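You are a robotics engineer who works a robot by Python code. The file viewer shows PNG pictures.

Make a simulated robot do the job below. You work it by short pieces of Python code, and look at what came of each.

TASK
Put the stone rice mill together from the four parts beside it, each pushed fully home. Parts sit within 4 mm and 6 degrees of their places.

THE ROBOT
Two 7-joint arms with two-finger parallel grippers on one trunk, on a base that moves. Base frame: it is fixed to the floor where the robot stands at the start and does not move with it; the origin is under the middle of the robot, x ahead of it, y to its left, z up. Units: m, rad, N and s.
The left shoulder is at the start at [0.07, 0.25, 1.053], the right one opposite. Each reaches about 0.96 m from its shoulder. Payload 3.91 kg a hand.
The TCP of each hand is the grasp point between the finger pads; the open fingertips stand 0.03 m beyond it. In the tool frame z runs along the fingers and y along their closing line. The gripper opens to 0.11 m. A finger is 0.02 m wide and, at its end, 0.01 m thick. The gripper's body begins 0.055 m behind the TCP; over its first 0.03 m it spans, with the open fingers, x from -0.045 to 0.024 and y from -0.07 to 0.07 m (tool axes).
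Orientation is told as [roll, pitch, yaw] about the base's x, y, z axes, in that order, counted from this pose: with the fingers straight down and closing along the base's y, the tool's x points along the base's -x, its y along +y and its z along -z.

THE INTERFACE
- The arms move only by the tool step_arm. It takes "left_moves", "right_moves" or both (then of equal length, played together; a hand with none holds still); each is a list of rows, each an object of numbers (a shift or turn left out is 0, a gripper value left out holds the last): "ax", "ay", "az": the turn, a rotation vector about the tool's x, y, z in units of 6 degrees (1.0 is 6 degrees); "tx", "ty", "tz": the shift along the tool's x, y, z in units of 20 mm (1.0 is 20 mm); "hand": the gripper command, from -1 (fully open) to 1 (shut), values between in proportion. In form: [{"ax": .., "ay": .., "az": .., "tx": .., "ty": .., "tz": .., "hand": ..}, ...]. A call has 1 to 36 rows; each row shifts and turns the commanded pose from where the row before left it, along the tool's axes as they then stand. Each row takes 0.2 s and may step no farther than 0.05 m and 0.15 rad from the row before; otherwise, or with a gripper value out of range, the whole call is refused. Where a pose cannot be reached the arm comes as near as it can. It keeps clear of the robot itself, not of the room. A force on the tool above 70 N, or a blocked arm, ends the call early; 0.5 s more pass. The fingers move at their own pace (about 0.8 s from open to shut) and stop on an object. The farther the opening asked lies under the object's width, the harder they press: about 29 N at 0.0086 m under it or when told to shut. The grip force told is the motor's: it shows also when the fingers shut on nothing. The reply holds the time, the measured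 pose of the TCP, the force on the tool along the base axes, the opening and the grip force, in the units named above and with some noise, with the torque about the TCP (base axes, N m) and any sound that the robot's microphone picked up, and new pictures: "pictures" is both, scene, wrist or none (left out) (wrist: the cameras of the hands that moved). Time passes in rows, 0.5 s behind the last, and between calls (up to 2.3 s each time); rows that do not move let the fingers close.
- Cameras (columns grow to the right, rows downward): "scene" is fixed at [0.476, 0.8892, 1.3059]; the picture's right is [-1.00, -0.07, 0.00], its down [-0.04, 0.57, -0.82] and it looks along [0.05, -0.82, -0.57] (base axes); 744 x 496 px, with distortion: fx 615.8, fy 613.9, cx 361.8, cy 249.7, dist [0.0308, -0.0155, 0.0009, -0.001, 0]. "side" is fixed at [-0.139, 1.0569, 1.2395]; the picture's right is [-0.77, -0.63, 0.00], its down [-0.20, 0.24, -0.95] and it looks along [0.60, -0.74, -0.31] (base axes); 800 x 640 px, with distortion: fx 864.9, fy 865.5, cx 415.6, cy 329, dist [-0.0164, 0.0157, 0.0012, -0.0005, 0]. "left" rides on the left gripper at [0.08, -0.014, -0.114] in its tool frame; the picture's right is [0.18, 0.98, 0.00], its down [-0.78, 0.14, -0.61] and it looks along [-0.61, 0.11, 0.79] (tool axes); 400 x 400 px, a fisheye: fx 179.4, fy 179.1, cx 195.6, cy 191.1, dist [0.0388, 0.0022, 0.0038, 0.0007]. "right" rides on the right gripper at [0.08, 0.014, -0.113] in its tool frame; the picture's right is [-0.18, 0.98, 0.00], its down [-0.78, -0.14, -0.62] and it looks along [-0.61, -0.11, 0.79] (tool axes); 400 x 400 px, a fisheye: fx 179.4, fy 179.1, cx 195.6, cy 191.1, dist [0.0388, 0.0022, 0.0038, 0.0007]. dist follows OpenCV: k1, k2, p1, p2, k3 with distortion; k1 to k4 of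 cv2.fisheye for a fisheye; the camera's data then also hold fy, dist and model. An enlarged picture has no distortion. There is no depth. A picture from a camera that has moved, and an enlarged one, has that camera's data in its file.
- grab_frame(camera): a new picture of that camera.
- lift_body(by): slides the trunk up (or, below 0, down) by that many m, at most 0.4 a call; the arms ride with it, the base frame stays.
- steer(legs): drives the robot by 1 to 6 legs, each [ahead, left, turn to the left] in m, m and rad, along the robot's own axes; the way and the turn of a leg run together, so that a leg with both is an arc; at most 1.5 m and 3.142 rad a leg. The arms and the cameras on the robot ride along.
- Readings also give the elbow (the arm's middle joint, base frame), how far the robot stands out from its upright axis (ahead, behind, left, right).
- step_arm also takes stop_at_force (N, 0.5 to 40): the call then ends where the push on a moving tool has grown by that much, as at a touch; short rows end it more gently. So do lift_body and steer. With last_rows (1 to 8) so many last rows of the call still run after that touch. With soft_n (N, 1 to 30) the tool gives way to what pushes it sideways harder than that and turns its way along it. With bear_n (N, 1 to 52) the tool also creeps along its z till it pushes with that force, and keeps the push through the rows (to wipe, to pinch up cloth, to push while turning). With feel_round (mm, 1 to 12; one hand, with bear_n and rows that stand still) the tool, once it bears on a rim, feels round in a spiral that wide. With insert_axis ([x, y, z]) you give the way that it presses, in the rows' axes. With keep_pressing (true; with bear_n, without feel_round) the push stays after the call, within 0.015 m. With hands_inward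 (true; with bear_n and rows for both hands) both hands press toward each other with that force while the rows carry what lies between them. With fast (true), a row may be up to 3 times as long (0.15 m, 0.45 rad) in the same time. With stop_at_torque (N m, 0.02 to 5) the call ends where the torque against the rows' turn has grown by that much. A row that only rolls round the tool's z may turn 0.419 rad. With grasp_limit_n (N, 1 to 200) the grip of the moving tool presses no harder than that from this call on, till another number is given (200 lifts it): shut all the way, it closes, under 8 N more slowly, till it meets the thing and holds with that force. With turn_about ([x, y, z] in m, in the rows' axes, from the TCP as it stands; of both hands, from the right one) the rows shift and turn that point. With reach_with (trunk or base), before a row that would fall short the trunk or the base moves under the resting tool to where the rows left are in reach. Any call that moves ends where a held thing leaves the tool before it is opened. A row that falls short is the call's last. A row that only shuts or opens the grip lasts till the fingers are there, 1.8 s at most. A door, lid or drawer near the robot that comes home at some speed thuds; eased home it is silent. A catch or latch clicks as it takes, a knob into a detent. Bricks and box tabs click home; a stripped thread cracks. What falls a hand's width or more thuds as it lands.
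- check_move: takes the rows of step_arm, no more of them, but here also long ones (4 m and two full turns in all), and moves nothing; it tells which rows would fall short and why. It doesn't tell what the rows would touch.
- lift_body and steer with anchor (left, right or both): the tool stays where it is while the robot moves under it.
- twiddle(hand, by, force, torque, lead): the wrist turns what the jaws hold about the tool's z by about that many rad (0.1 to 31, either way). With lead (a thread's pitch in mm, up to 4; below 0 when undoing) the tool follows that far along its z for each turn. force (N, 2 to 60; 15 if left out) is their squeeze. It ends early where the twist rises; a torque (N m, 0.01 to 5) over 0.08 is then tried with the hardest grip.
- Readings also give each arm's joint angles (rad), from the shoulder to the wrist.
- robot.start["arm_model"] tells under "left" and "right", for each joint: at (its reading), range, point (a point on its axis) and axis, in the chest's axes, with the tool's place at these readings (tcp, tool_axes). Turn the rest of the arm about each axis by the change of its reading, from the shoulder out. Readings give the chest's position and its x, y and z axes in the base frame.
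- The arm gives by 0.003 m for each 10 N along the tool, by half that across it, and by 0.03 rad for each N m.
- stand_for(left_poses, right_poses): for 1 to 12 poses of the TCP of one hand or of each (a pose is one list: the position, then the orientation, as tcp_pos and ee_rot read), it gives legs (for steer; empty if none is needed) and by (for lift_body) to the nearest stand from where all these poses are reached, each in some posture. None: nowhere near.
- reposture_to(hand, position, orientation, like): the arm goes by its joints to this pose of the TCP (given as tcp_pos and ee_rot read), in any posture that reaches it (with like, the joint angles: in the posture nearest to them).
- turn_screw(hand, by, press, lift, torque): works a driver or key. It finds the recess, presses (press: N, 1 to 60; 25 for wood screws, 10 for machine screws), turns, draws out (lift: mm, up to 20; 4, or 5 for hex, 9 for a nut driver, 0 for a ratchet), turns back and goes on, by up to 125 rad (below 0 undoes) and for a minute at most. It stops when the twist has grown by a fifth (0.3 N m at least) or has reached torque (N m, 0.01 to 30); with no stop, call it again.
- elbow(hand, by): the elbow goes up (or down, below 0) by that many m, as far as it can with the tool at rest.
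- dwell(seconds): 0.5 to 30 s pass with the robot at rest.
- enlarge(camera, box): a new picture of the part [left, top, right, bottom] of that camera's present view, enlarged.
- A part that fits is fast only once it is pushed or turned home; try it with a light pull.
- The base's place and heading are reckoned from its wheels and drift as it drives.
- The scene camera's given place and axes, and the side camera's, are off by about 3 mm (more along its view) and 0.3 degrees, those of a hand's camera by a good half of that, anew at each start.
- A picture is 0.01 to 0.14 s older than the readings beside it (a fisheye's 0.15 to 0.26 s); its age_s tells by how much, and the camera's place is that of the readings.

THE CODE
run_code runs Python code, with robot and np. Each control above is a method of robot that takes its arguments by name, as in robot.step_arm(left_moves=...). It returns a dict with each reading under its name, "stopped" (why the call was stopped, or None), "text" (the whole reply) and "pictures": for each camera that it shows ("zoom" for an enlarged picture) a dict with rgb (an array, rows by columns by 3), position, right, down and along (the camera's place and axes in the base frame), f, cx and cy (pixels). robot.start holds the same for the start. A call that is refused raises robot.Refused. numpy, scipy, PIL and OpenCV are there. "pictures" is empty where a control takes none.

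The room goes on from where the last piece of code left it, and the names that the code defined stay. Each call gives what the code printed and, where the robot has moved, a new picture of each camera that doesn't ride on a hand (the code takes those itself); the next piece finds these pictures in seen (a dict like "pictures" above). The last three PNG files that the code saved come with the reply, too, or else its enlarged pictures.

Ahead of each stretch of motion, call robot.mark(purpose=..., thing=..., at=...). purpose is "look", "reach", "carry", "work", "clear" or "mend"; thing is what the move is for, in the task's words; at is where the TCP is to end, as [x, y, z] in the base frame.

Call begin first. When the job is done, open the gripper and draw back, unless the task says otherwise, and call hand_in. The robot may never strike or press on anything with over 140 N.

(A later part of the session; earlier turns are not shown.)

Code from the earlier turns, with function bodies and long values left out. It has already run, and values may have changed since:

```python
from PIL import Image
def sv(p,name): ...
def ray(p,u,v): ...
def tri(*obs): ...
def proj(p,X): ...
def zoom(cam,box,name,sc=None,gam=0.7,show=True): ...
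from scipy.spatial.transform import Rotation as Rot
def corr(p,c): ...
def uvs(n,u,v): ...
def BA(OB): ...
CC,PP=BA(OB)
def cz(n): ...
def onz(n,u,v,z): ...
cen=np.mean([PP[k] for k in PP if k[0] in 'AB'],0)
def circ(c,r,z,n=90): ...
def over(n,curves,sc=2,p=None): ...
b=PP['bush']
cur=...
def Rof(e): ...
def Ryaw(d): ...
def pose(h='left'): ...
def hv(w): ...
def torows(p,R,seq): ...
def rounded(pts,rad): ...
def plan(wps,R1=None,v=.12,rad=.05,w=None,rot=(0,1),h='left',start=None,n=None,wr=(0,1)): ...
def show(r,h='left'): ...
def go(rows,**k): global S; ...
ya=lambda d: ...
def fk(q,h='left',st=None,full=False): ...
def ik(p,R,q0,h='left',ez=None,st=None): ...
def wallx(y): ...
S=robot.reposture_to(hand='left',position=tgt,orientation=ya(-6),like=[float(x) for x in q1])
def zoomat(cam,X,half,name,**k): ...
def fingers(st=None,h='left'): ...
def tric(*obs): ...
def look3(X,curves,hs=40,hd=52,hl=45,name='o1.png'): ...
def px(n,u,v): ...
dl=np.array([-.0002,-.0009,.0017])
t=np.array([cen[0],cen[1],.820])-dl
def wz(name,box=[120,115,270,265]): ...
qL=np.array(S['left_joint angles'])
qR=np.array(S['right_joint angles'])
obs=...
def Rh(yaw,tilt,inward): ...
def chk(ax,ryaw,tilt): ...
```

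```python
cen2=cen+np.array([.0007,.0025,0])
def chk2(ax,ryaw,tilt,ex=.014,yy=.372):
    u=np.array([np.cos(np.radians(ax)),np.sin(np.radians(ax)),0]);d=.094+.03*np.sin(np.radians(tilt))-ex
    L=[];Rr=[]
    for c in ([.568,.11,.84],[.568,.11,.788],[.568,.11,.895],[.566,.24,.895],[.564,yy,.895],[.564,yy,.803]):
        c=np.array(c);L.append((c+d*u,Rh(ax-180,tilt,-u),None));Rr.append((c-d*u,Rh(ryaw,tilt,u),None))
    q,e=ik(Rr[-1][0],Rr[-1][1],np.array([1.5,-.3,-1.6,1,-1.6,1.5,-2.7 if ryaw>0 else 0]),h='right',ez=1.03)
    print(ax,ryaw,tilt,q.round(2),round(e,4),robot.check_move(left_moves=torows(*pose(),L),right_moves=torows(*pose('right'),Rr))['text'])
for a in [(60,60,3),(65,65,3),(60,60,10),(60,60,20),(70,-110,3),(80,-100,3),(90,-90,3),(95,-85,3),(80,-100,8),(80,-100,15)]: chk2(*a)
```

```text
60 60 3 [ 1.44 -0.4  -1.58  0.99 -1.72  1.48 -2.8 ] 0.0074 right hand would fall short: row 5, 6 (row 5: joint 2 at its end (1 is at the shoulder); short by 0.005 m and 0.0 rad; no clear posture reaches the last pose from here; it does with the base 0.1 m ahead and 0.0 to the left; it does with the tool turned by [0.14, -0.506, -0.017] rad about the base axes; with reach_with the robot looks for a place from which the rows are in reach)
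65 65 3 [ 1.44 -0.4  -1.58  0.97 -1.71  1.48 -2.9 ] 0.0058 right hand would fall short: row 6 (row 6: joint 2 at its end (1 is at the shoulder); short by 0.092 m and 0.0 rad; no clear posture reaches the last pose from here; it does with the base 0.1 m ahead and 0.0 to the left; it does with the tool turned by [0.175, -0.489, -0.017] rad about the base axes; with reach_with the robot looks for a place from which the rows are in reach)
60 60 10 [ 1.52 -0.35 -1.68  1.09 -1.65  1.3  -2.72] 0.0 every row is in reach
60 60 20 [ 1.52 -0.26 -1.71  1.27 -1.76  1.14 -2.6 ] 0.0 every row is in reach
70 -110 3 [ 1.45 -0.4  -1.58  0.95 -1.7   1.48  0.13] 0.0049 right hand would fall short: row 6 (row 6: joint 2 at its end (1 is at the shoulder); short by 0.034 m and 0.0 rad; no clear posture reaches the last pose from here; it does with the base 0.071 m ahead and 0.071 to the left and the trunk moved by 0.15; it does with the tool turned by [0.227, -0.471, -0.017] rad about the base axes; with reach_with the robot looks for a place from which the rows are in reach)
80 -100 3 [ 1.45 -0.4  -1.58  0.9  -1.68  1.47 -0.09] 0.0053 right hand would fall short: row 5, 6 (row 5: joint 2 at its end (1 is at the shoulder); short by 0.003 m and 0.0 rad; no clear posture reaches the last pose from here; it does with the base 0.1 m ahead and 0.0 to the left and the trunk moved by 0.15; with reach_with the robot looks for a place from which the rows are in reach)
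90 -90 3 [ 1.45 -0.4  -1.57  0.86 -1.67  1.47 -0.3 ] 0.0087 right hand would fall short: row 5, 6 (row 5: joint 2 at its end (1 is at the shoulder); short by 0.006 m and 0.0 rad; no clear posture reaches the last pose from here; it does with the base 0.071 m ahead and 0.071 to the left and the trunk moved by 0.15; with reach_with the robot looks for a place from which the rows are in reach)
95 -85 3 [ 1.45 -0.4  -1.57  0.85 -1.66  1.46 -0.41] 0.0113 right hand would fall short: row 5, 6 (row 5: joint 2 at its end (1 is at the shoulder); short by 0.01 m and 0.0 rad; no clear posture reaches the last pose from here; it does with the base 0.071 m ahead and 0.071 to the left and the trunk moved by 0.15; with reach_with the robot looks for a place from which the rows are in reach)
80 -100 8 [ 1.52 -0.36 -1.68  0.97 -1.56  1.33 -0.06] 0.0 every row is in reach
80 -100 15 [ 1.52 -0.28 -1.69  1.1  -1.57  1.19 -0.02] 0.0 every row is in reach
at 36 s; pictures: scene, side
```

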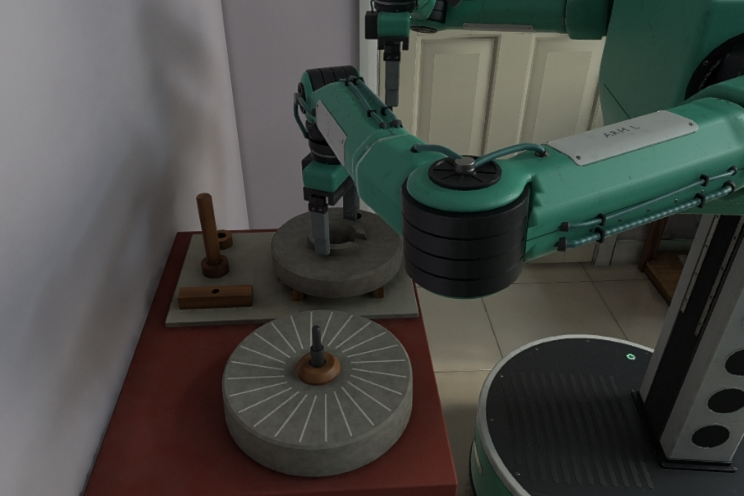

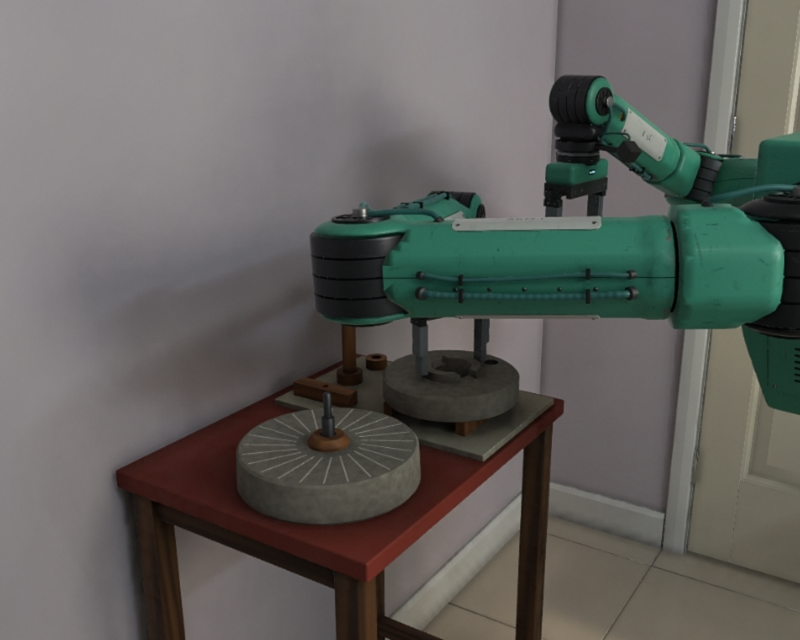

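```python
def go2(L,Rr,**k):
    global S
    S=robot.step_arm(left_moves=L,right_moves=Rr,**k);show(S);r=S;h='right'
    print('   R pos',r[h+'_tcp_pos'],'rot',np.degrees(r[h+'_ee_rot']).round(2),'F',r[h+'_contact_force'],'T',r[h+'_ft_torque'],'w',r[h+'_width'],'mean',r.get('left_mean force'),r.get('right_mean force'));return S
AX=60;U=np.array([np.cos(np.radians(AX)),np.sin(np.radians(AX)),0]);RL=Rh(AX-180,15,-U);RR=Rh(AX,15,U)
print(RL[:,2],RR[:,2])
c=np.array([cen2[0],cen2[1],.7925]);dr=np.array([0,0,.001])
tl=c+.110*U-dl;tr=c-.110*U-dr
robot.mark(purpose='mend',thing='let go of the slipping collar of the runner stone',at=[.566,.109,.84])
go([{'tz':.18},{'tz':.18},{'hand':-1.}])
p,R=pose()
robot.mark(purpose='reach',thing='upper (runner) stone by its rim, with both hands',at=tl.tolist())
up=np.array([0,0,1.])
L=plan([[p[0],p[1],.852],tl+.06*up,tl],RL,rad=.025,n=20,rot=(.1,.8))
Rr=plan([tr+.06*up-.01*U,tr],RR,rad=.03,n=20,rot=(0,.78),h='right')
ck=robot.check_move(left_moves=L,right_moves=Rr)['text'];print(ck, max(np.linalg.norm([r['ax'],r['ay'],r['az']]) for r in L)*np.radians(6))
if max(np.linalg.norm([r['ax'],r['ay'],r['az']]) for r in L)*np.radians(6)>.149:
    L=plan([[p[0],p[1],.852],tl+.06*up,tl],RL,rad=.025,n=22,rot=(.1,.8));Rr=plan([tr+.06*up-.01*U,tr],RR,rad=.03,n=22,rot=(0,.78),h='right')
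if ck.startswith('every'): go2(L,Rr)
c6=[circ(cen2,.1,.785),circ(cen2,.1,.754),fingers()+dl,fingers(h='right')+dr]
zoomat('scene',[cen2[0],cen2[1],.78],62,'s6',show=False);zoomat('side',[cen2[0],cen2[1],.78],75,'d6',show=False)
Image.fromarray(over('s6',c6)).save('o1.png');Image.fromarray(over('d6',c6)).save('o2.png')
zoom('left',[100,90,290,280],'wa',show=False);zoom('right',[100,90,290,280],'wra',show=False)
Image.fromarray(np.hstack([over('wa',c6),over('wra',c6)])).save('o3.png')
```

```text
[-0.12940952 -0.22414387 -0.96592583] [ 0.12940952  0.22414387 -0.96592583]
t 36.8 stopped None | pos [0.5678, 0.1099, 0.825] rot [ -0.46  -0.4  -18.45] F [0.7, 0.5, 0.5] T [-0.03, 0.02, -0.02] w 0.1099 g 0.0
   > left joints allow a turn about the tool's z of: [3.84, -2.094]
every row is in reach 0.14484879976132362
t 41.8 stopped None | pos [0.6212, 0.2071, 0.7908] rot [  -0.34  -14.73 -119.81] F [-0.3, -0.2, -0.2] T [-0.03, 0.03, 0.0] w 0.1099 g 0.1
   > left joints allow a turn about the tool's z of: [1.571, -4.363]
   > right joints allow a turn about the tool's z of: [6.109, -0.349]
   R pos [0.51, 0.0168, 0.7937] rot [  0.06 -15.07  59.82] F [-0.7, 0.3, 0.0] T [0.01, -0.02, -0.01] w 0.1099 mean None None
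s6 2466.3 478.9 277.0 [0.476  0.8892 1.3059] [ 0.0536 -0.8224 -0.5663]
d6 3678.1 249.1 107.3 [-0.139   1.0569  1.2395] [ 0.6021 -0.7366 -0.308 ]
wa 310.1 201.4 215.1 [0.6621 0.3072 0.8806] [-0.3006 -0.7358 -0.6069]
wra 310.1 201.4 215.1 [ 0.4444 -0.0686  0.8851] [ 0.4904  0.6288 -0.6033]
at 42 s; pictures: scene, side, o1.png, o2.png, o3.png
```

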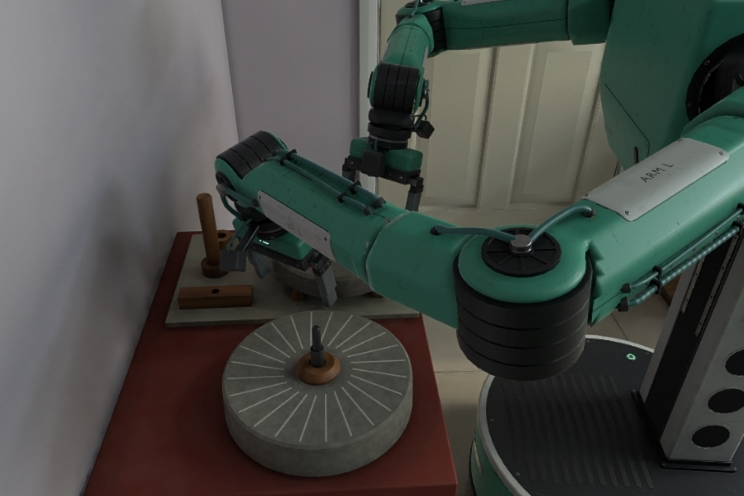

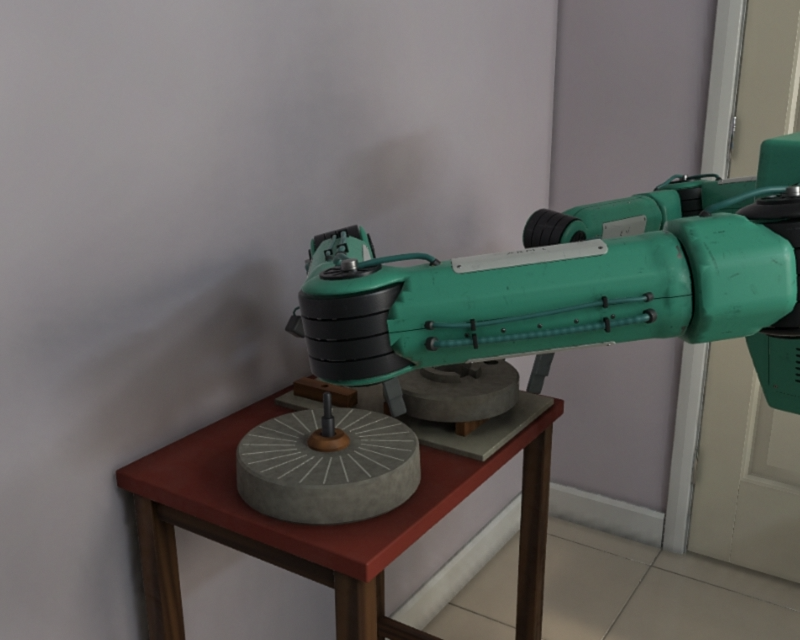

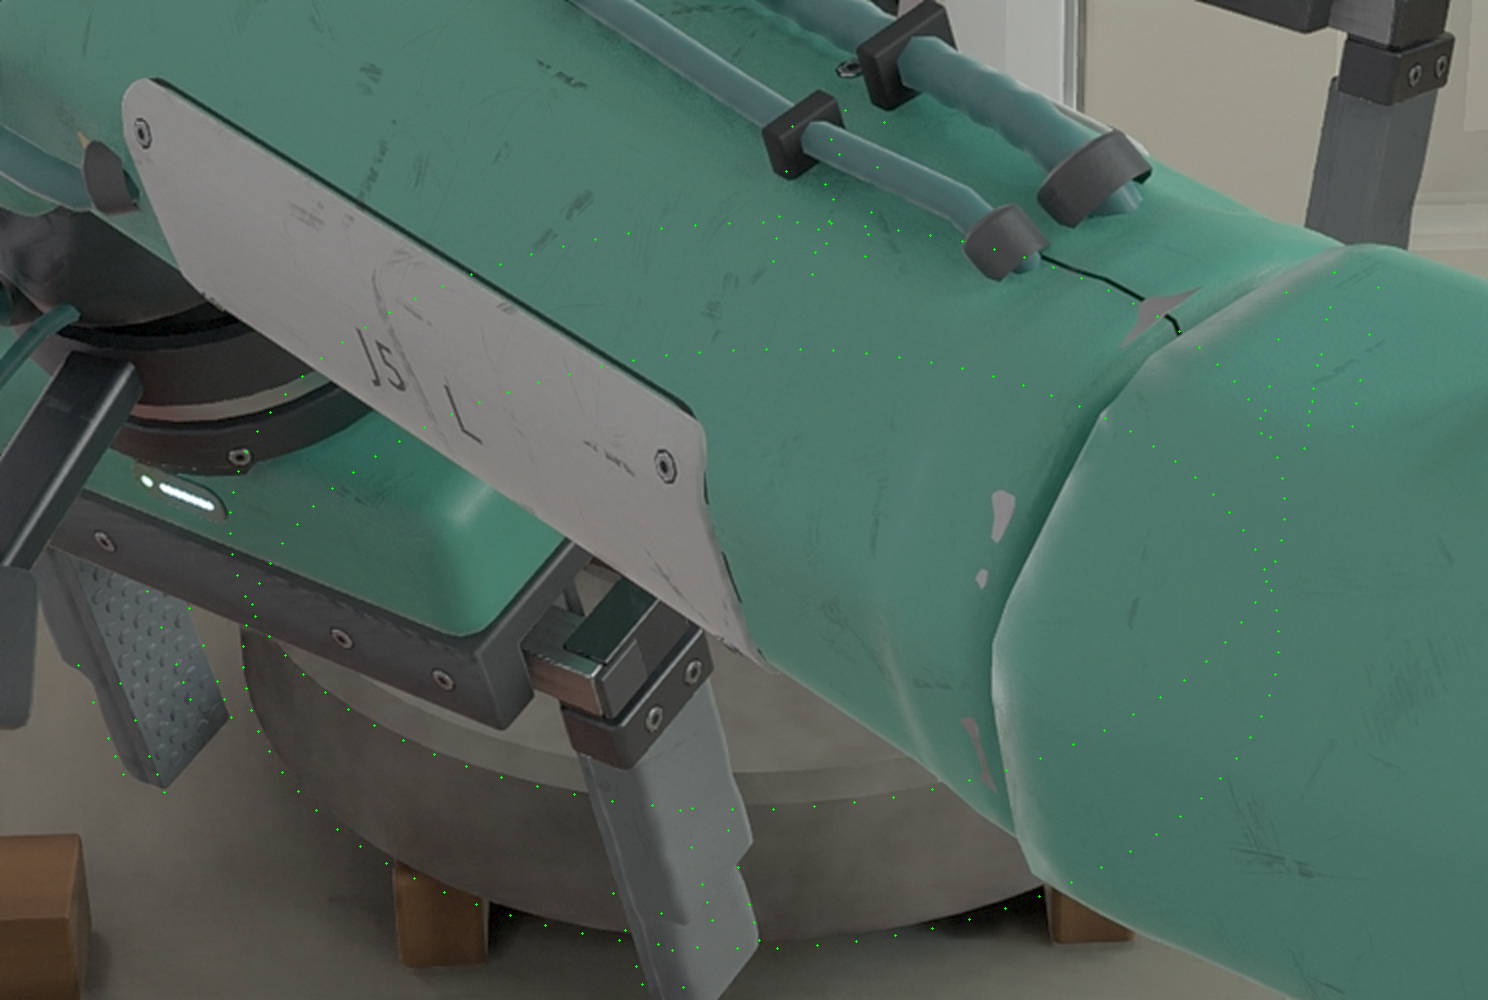

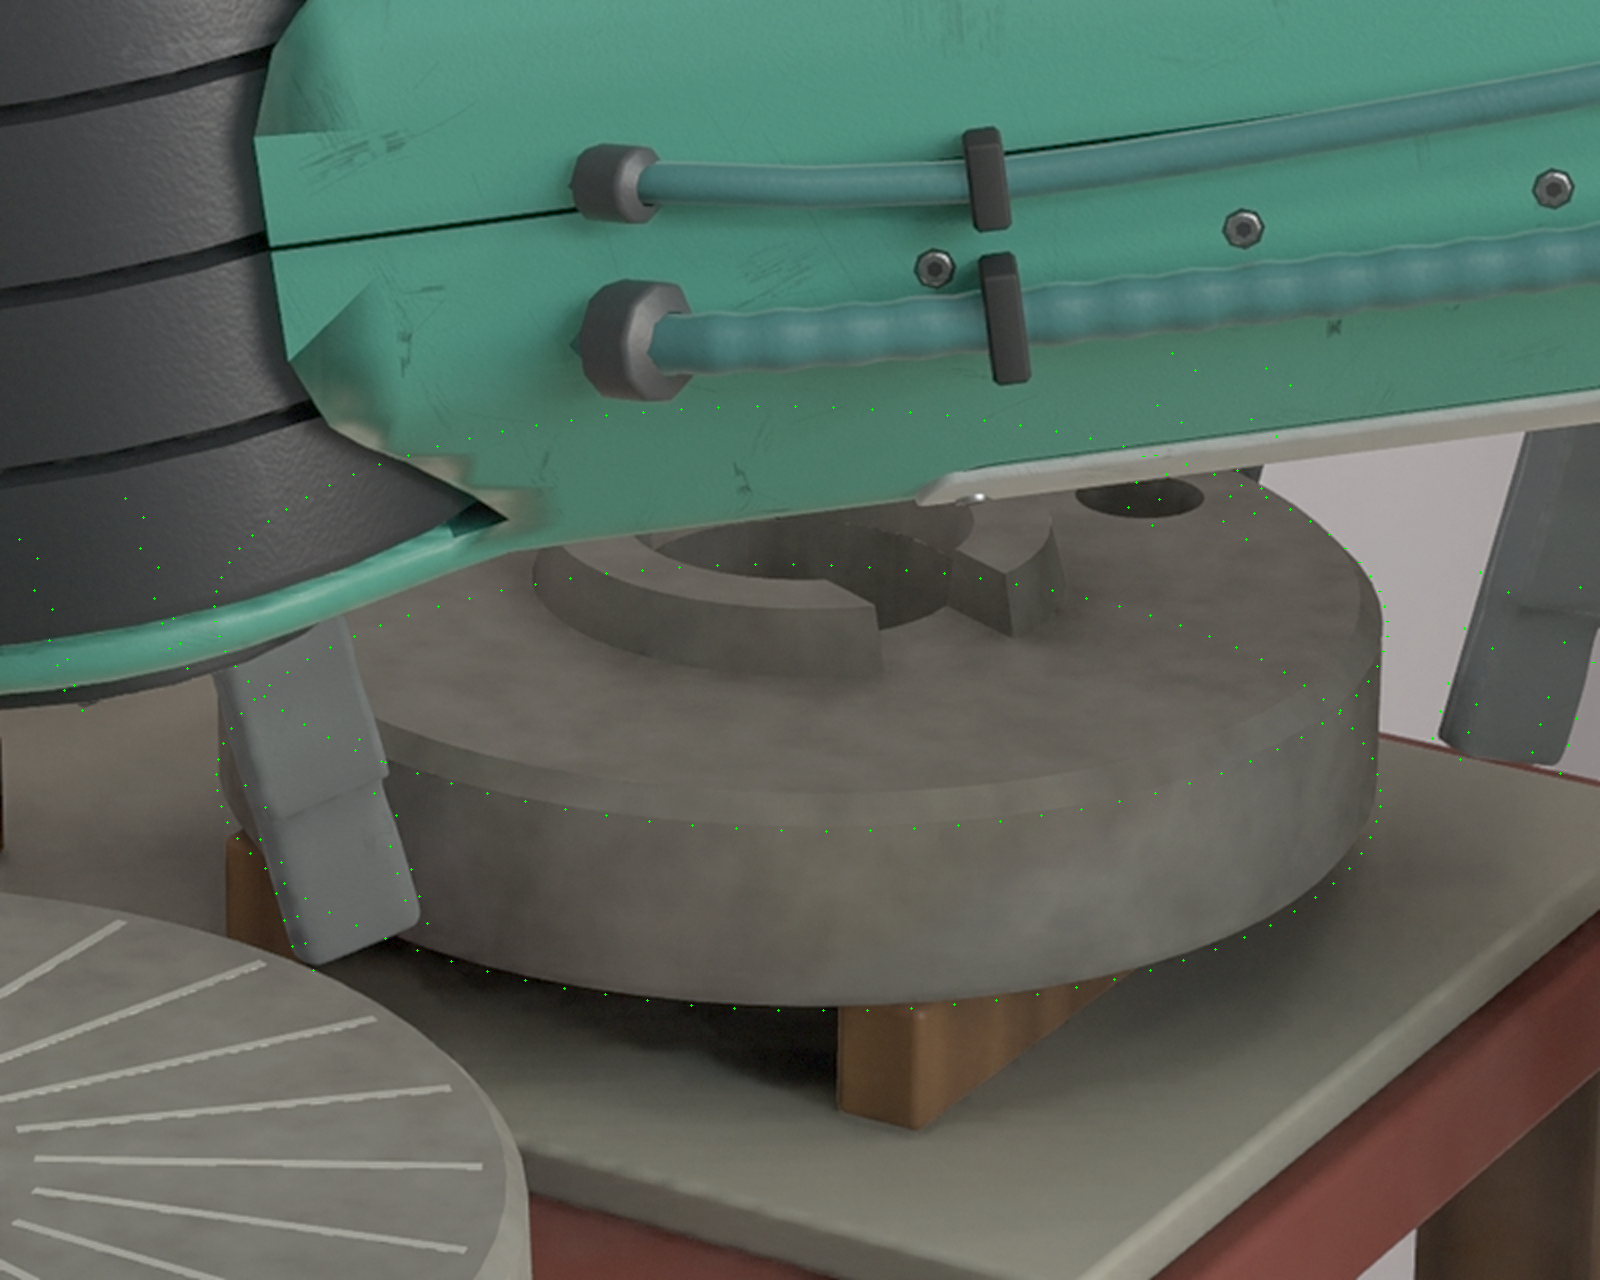

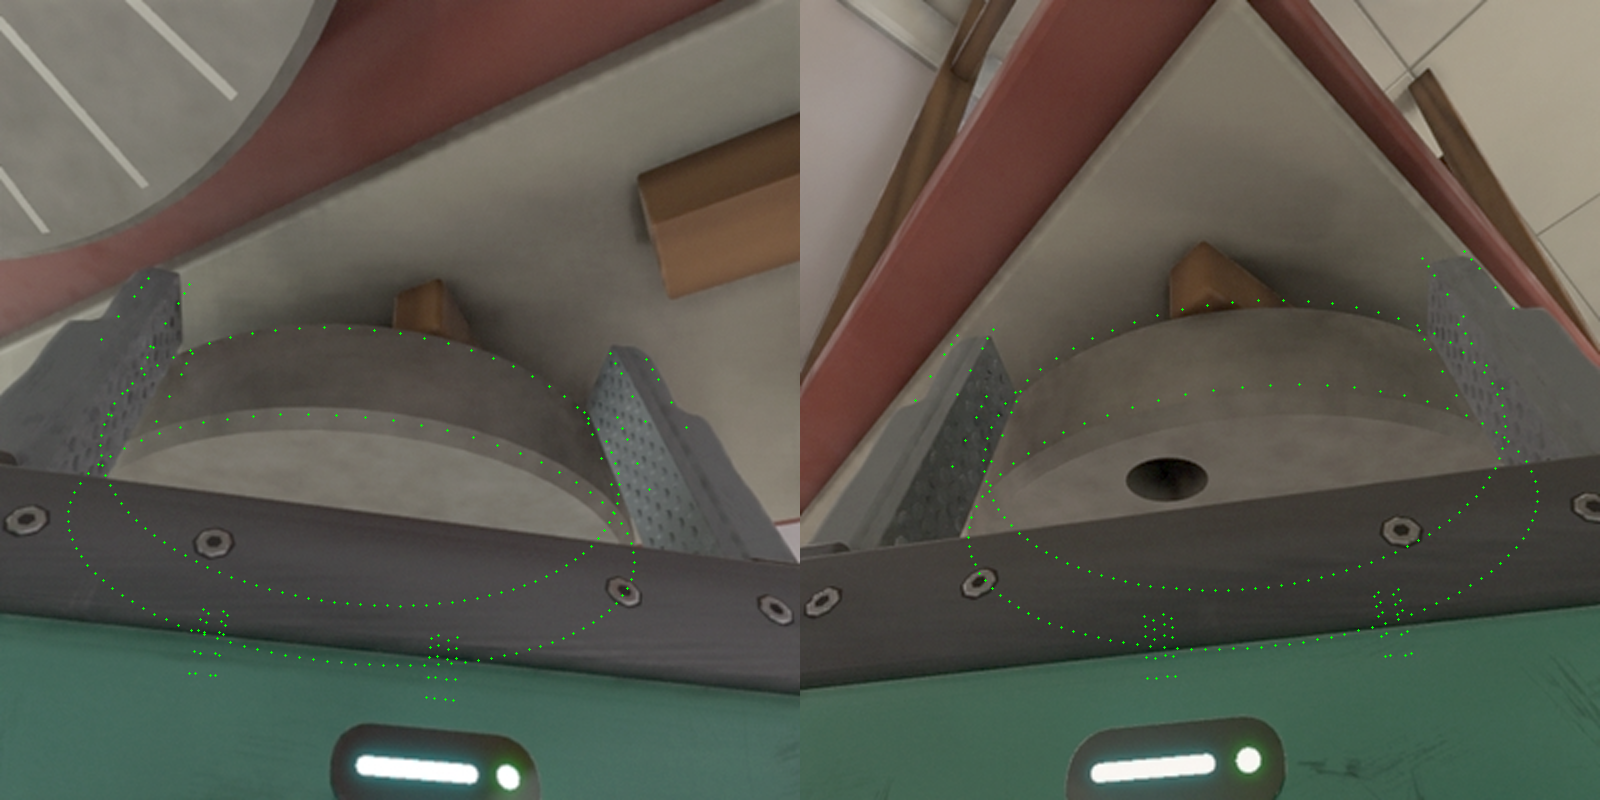

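```python
tl=c+.104*U-dl;tr=c-.104*U-dr
robot.mark(purpose='reach',thing='upper (runner) stone by its rim, with both hands',at=(c+.101*U-dl).tolist())
go2(plan([tl],RL,n=2),plan([tr],RR,n=2,h='right'))
mid=(RR.T@(.101*U)).tolist()
def both(ds):
    f=lambda R:[dict(zip(('tx','ty','tz'),(R.T@np.array(d,float)/.02).tolist())) for d in ds]
    return f(RL),f(RR)
SQ=dict(bear_n=45,hands_inward=True,turn_about=mid)
go2(*both([[0,0,0]]*4),**SQ)
Ssq=S
zoom('left',[100,90,290,280],'wa',show=False);zoom('right',[100,90,290,280],'wra',show=False)
c6=[circ(cen2,.1,.785),circ(cen2,.1,.754)]
Image.fromarray(np.hstack([over('wa',c6),over('wra',c6)])).save('o3.png')
```

```text
t 42.5 stopped None | pos [0.6181, 0.2034, 0.7912] rot [   0.    -15.3  -119.81] F [0.0, -0.8, -0.5] T [0.03, 0.02, -0.01] w 0.1099 g 0.1
   > left joints allow a turn about the tool's z of: [1.571, -4.363]
   > right joints allow a turn about the tool's z of: [6.109, -0.349]
   R pos [0.5156, 0.0202, 0.7916] rot [  0.06 -15.01  59.82] F [0.2, -0.3, -0.2] T [0.01, -0.02, -0.01] w 0.1099 mean None None
t 43.6 stopped None | pos [0.6162, 0.1984, 0.7923] rot [  -0.17  -13.12 -118.03] F [18.1, 31.0, -3.1] T [0.94, -0.45, 0.51] w 0.1099 g 0.4
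   > left joints allow a turn about the tool's z of: [1.745, -4.189]
   > right joints allow a turn about the tool's z of: [6.109, -0.349]
   R pos [0.5182, 0.0257, 0.793] rot [ -0.06 -12.49  59.7 ] F [-25.5, -37.5, 5.6] T [-0.98, 0.56, -0.05] w 0.1099 mean [9.4, 16.02, -1.33] [-13.22, -21.07, 3.45]
wa 310.1 201.4 215.1 [0.6505 0.2957 0.8835] [-0.2668 -0.7288 -0.6307]
wra 310.1 201.4 215.1 [ 0.4532 -0.055   0.8868] [ 0.4785  0.6017 -0.6396]
at 44 s; pictures: scene, side, o3.png
```

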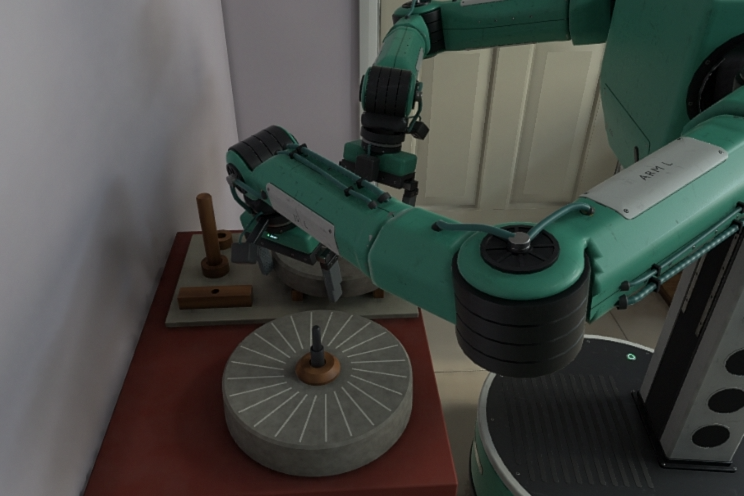

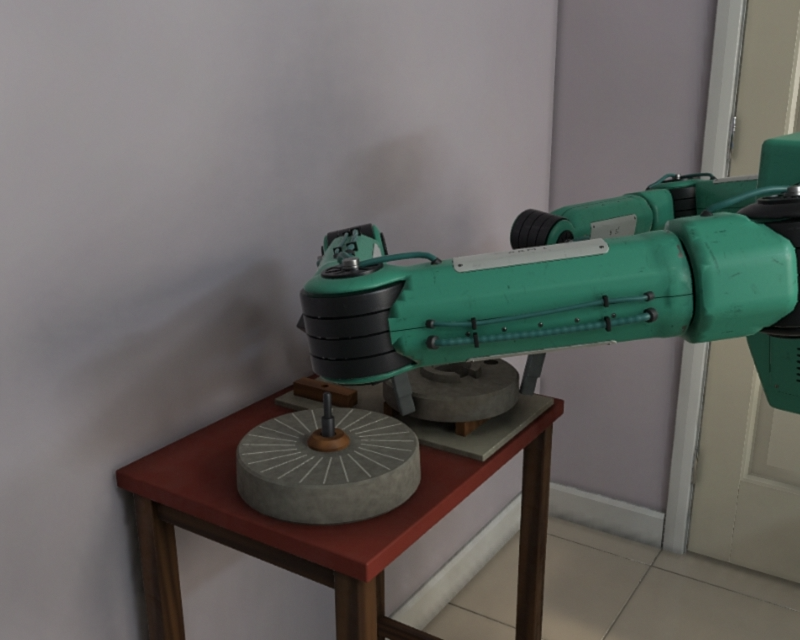

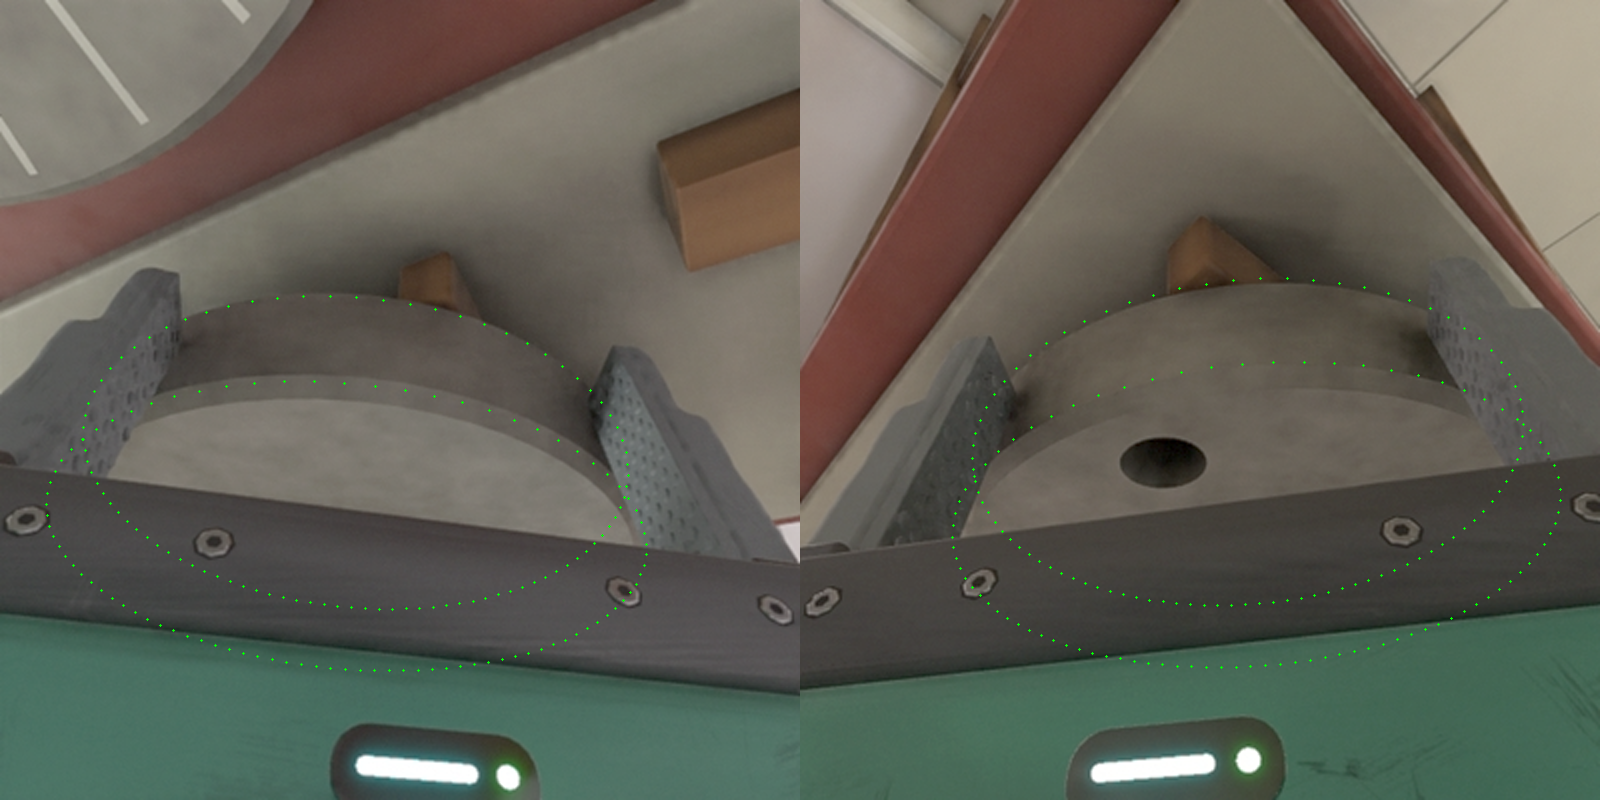

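```python
dest=np.array([b[0],b[1],.8105])+.1*U-dl
robot.mark(purpose='carry',thing='upper (runner) stone onto the bed stone',at=dest.tolist())
go2(*both([[0,0,z] for z in (.001,.002,.003,.004,.004,.002,0,0,0)]),**SQ)
zoom('left',[100,90,290,280],'wb',show=False);zoom('right',[100,90,290,280],'wrb',show=False)
Image.fromarray(np.hstack([over('wb',[]),over('wrb',[])])).save('o3.png')
zoomat('side',[cen2[0],cen2[1],.78],75,'d6',show=False);Image.fromarray(over('d6',c6,sc=1)).save('o2.png')
```

```text
t 45.6 stopped None | pos [0.6165, 0.2007, 0.8032] rot [  -0.4   -12.15 -117.86] F [23.2, 38.1, -10.2] T [1.2, -0.62, 0.6] w 0.1099 g 0.2
   > left joints allow a turn about the tool's z of: [1.745, -4.189]
   > right joints allow a turn about the tool's z of: [6.109, -0.349]
   R pos [0.5201, 0.0274, 0.7995] rot [  0.23 -11.12  59.82] F [-23.7, -37.0, -13.2] T [-1.26, 0.66, -0.1] w 0.11 mean [24.24, 37.91, -11.35] [-24.14, -38.0, -13.51]
wb 310.1 201.4 215.1 [0.6513 0.2966 0.8969] [-0.2588 -0.7188 -0.6452]
wrb 310.1 201.4 215.1 [ 0.4579 -0.0502  0.8968] [ 0.4679  0.5918 -0.6565]
d6 3678.1 249.1 107.3 [-0.139   1.0569  1.2395] [ 0.6021 -0.7366 -0.308 ]
at 46 s; pictures: scene, side, o3.png, o2.png
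```

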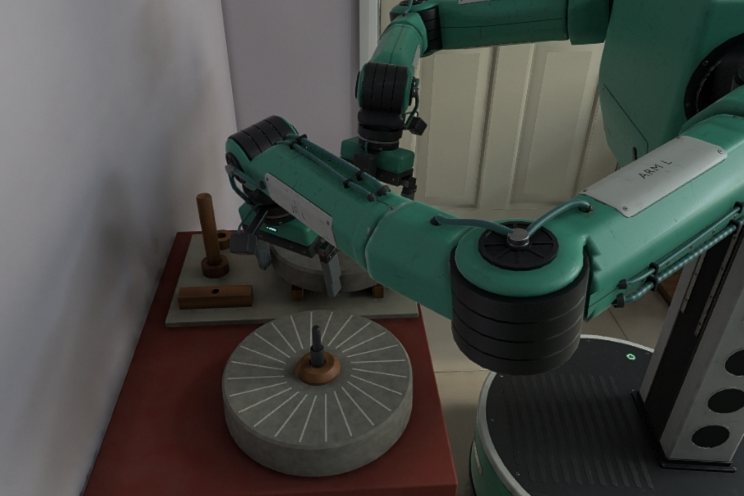

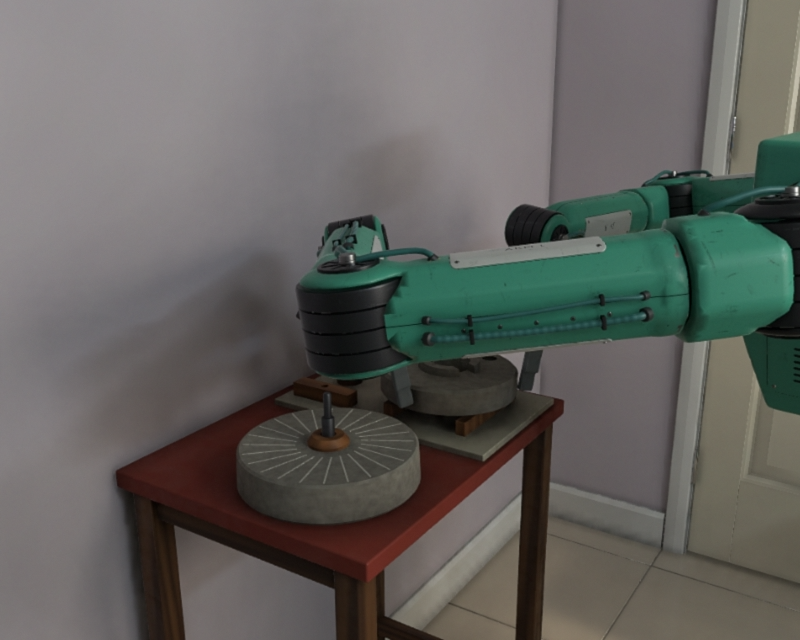

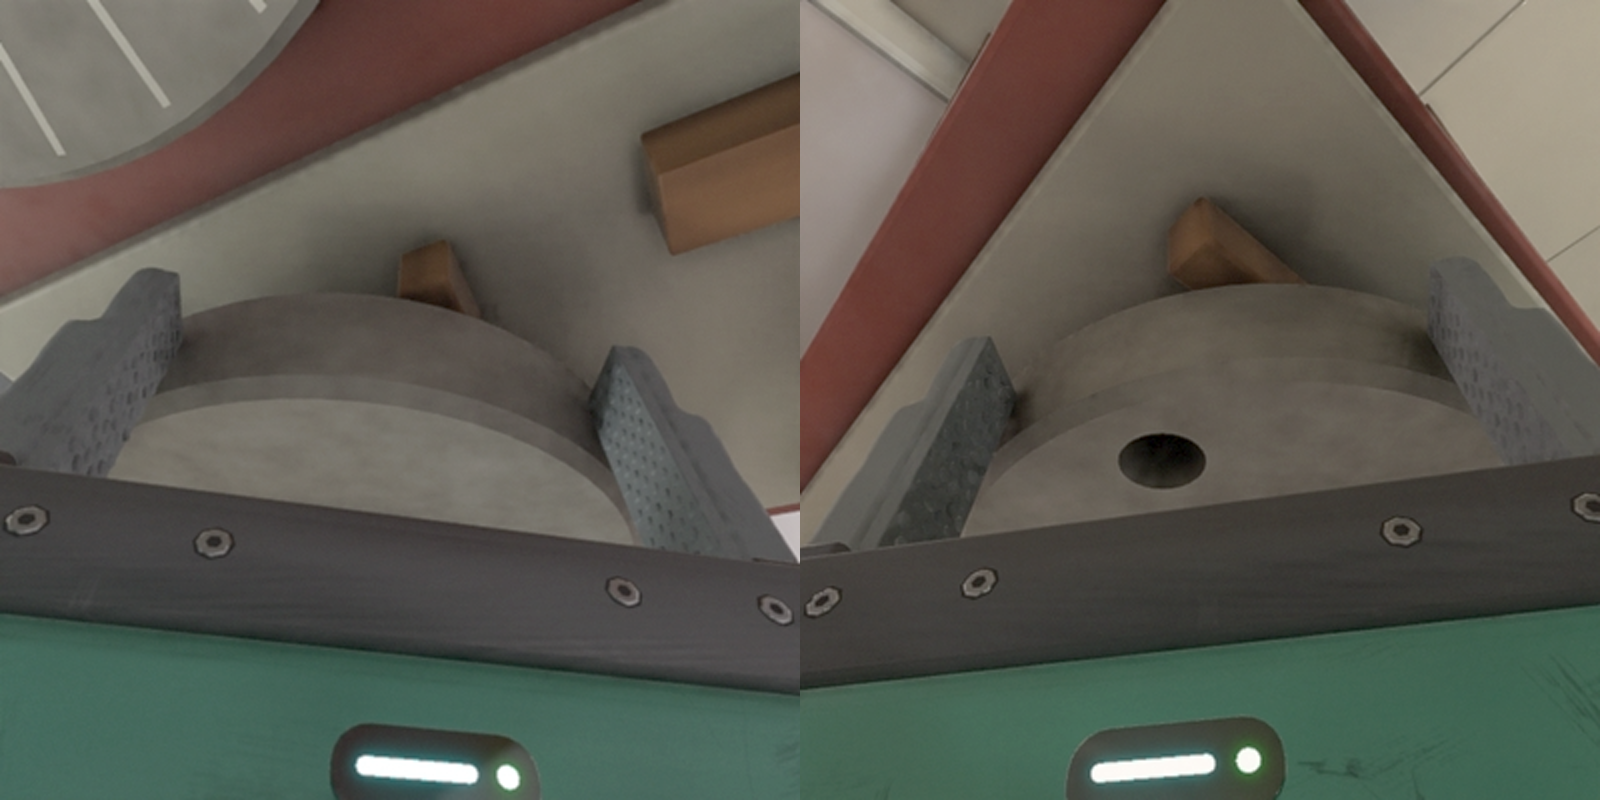

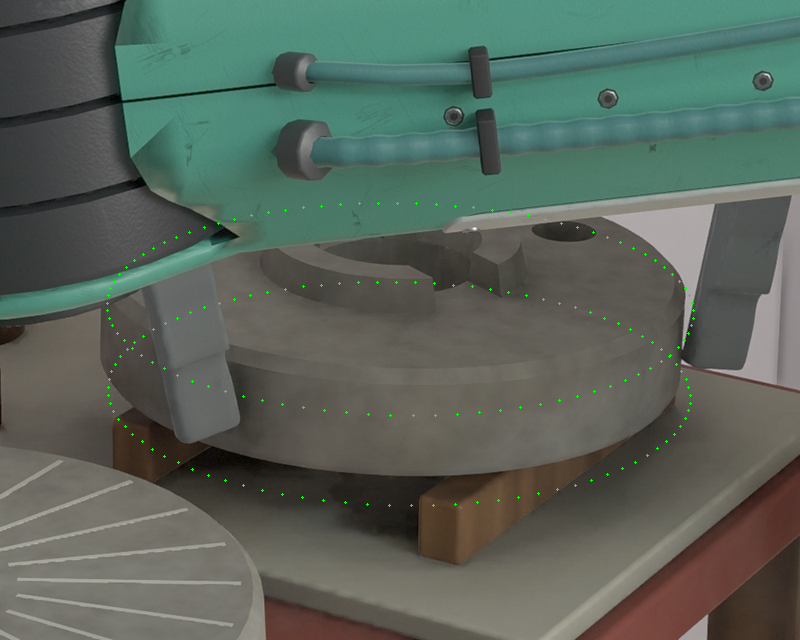

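```python
m=(pose()[0]+pose('right')[0])/2
tx,ty=b[0]+.0005,b[1]+.001
P=rounded([m,[m[0],m[1],.897],[tx,ty,.897],[tx,ty,.836]],.04)
s=np.r_[0,np.cumsum(np.linalg.norm(np.diff(P,axis=0),axis=1))];n=28
k=np.arange(n)+.5;sp=np.minimum(1,np.minimum(k,n-k)/4);u=np.r_[0,np.cumsum(sp)/sp.sum()]
Q=np.stack([np.interp(u*s[-1],s,P[:,i]) for i in range(3)],1);D=np.diff(Q,axis=0)
lev=np.zeros((n,3));lev[:8,2]=.002/8
L=both(D-lev)[0];Rr=both(D+lev)[1]
ck=robot.check_move(left_moves=L,right_moves=Rr)['text'];print(ck)
if ck.startswith('every'):
    go2(L,Rr,**SQ);print(S['right_joint angles'])
    zb=(pose()[0][2]+pose('right')[0][2])/2-.0397
    c6=[circ(b,.1,zb+.032),circ(b,.1,zb+.001),circ(b,.110,.7713)]
    zoom('left',[100,90,290,280],'wb',show=False);zoom('right',[100,90,290,280],'wrb',show=False)
    Image.fromarray(np.hstack([over('wb',[]),over('wrb',[])])).save('o3.png')
    zoomat('scene',[b[0],b[1],.79],90,'s6',show=False);zoomat('side',[b[0],b[1],.79],85,'d6',show=False)
    Image.fromarray(over('s6',c6)).save('o1.png');Image.fromarray(over('d6',c6)).save('o2.png')
```

```text
every row is in reach
t 51.6 stopped None | pos [0.6027, 0.4331, 0.8488] rot [   1.78  -14.27 -119.63] F [13.0, 18.2, 16.3] T [0.08, -0.84, 0.15] w 0.1099 g 0.9
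   > left joints allow a turn about the tool's z of: [1.222, -4.712]
   > right joints allow a turn about the tool's z of: [4.538, -0.175]
   R pos [0.5288, 0.3032, 0.8461] rot [  0.52 -14.73  60.5 ] F [-3.3, -5.4, 6.1] T [0.03, 0.45, 0.37] w 0.1099 mean None None
[1.478, -0.311, -1.522, 1.157, -1.78, 1.363, -2.726]
wb 310.1 201.4 215.1 [0.6372 0.5334 0.9371] [-0.2695 -0.7437 -0.6119]
wrb 310.1 201.4 215.1 [0.4641 0.2187 0.9365] [ 0.4748  0.634  -0.6104]
s6 1700.7 497.5 -43.2 [0.476  0.8892 1.3059] [ 0.0536 -0.8224 -0.5663]
d6 3246.5 726.9 -58.9 [-0.139   1.0569  1.2395] [ 0.6021 -0.7366 -0.308 ]
at 52 s; pictures: scene, side, o3.png, o1.png, o2.png
```

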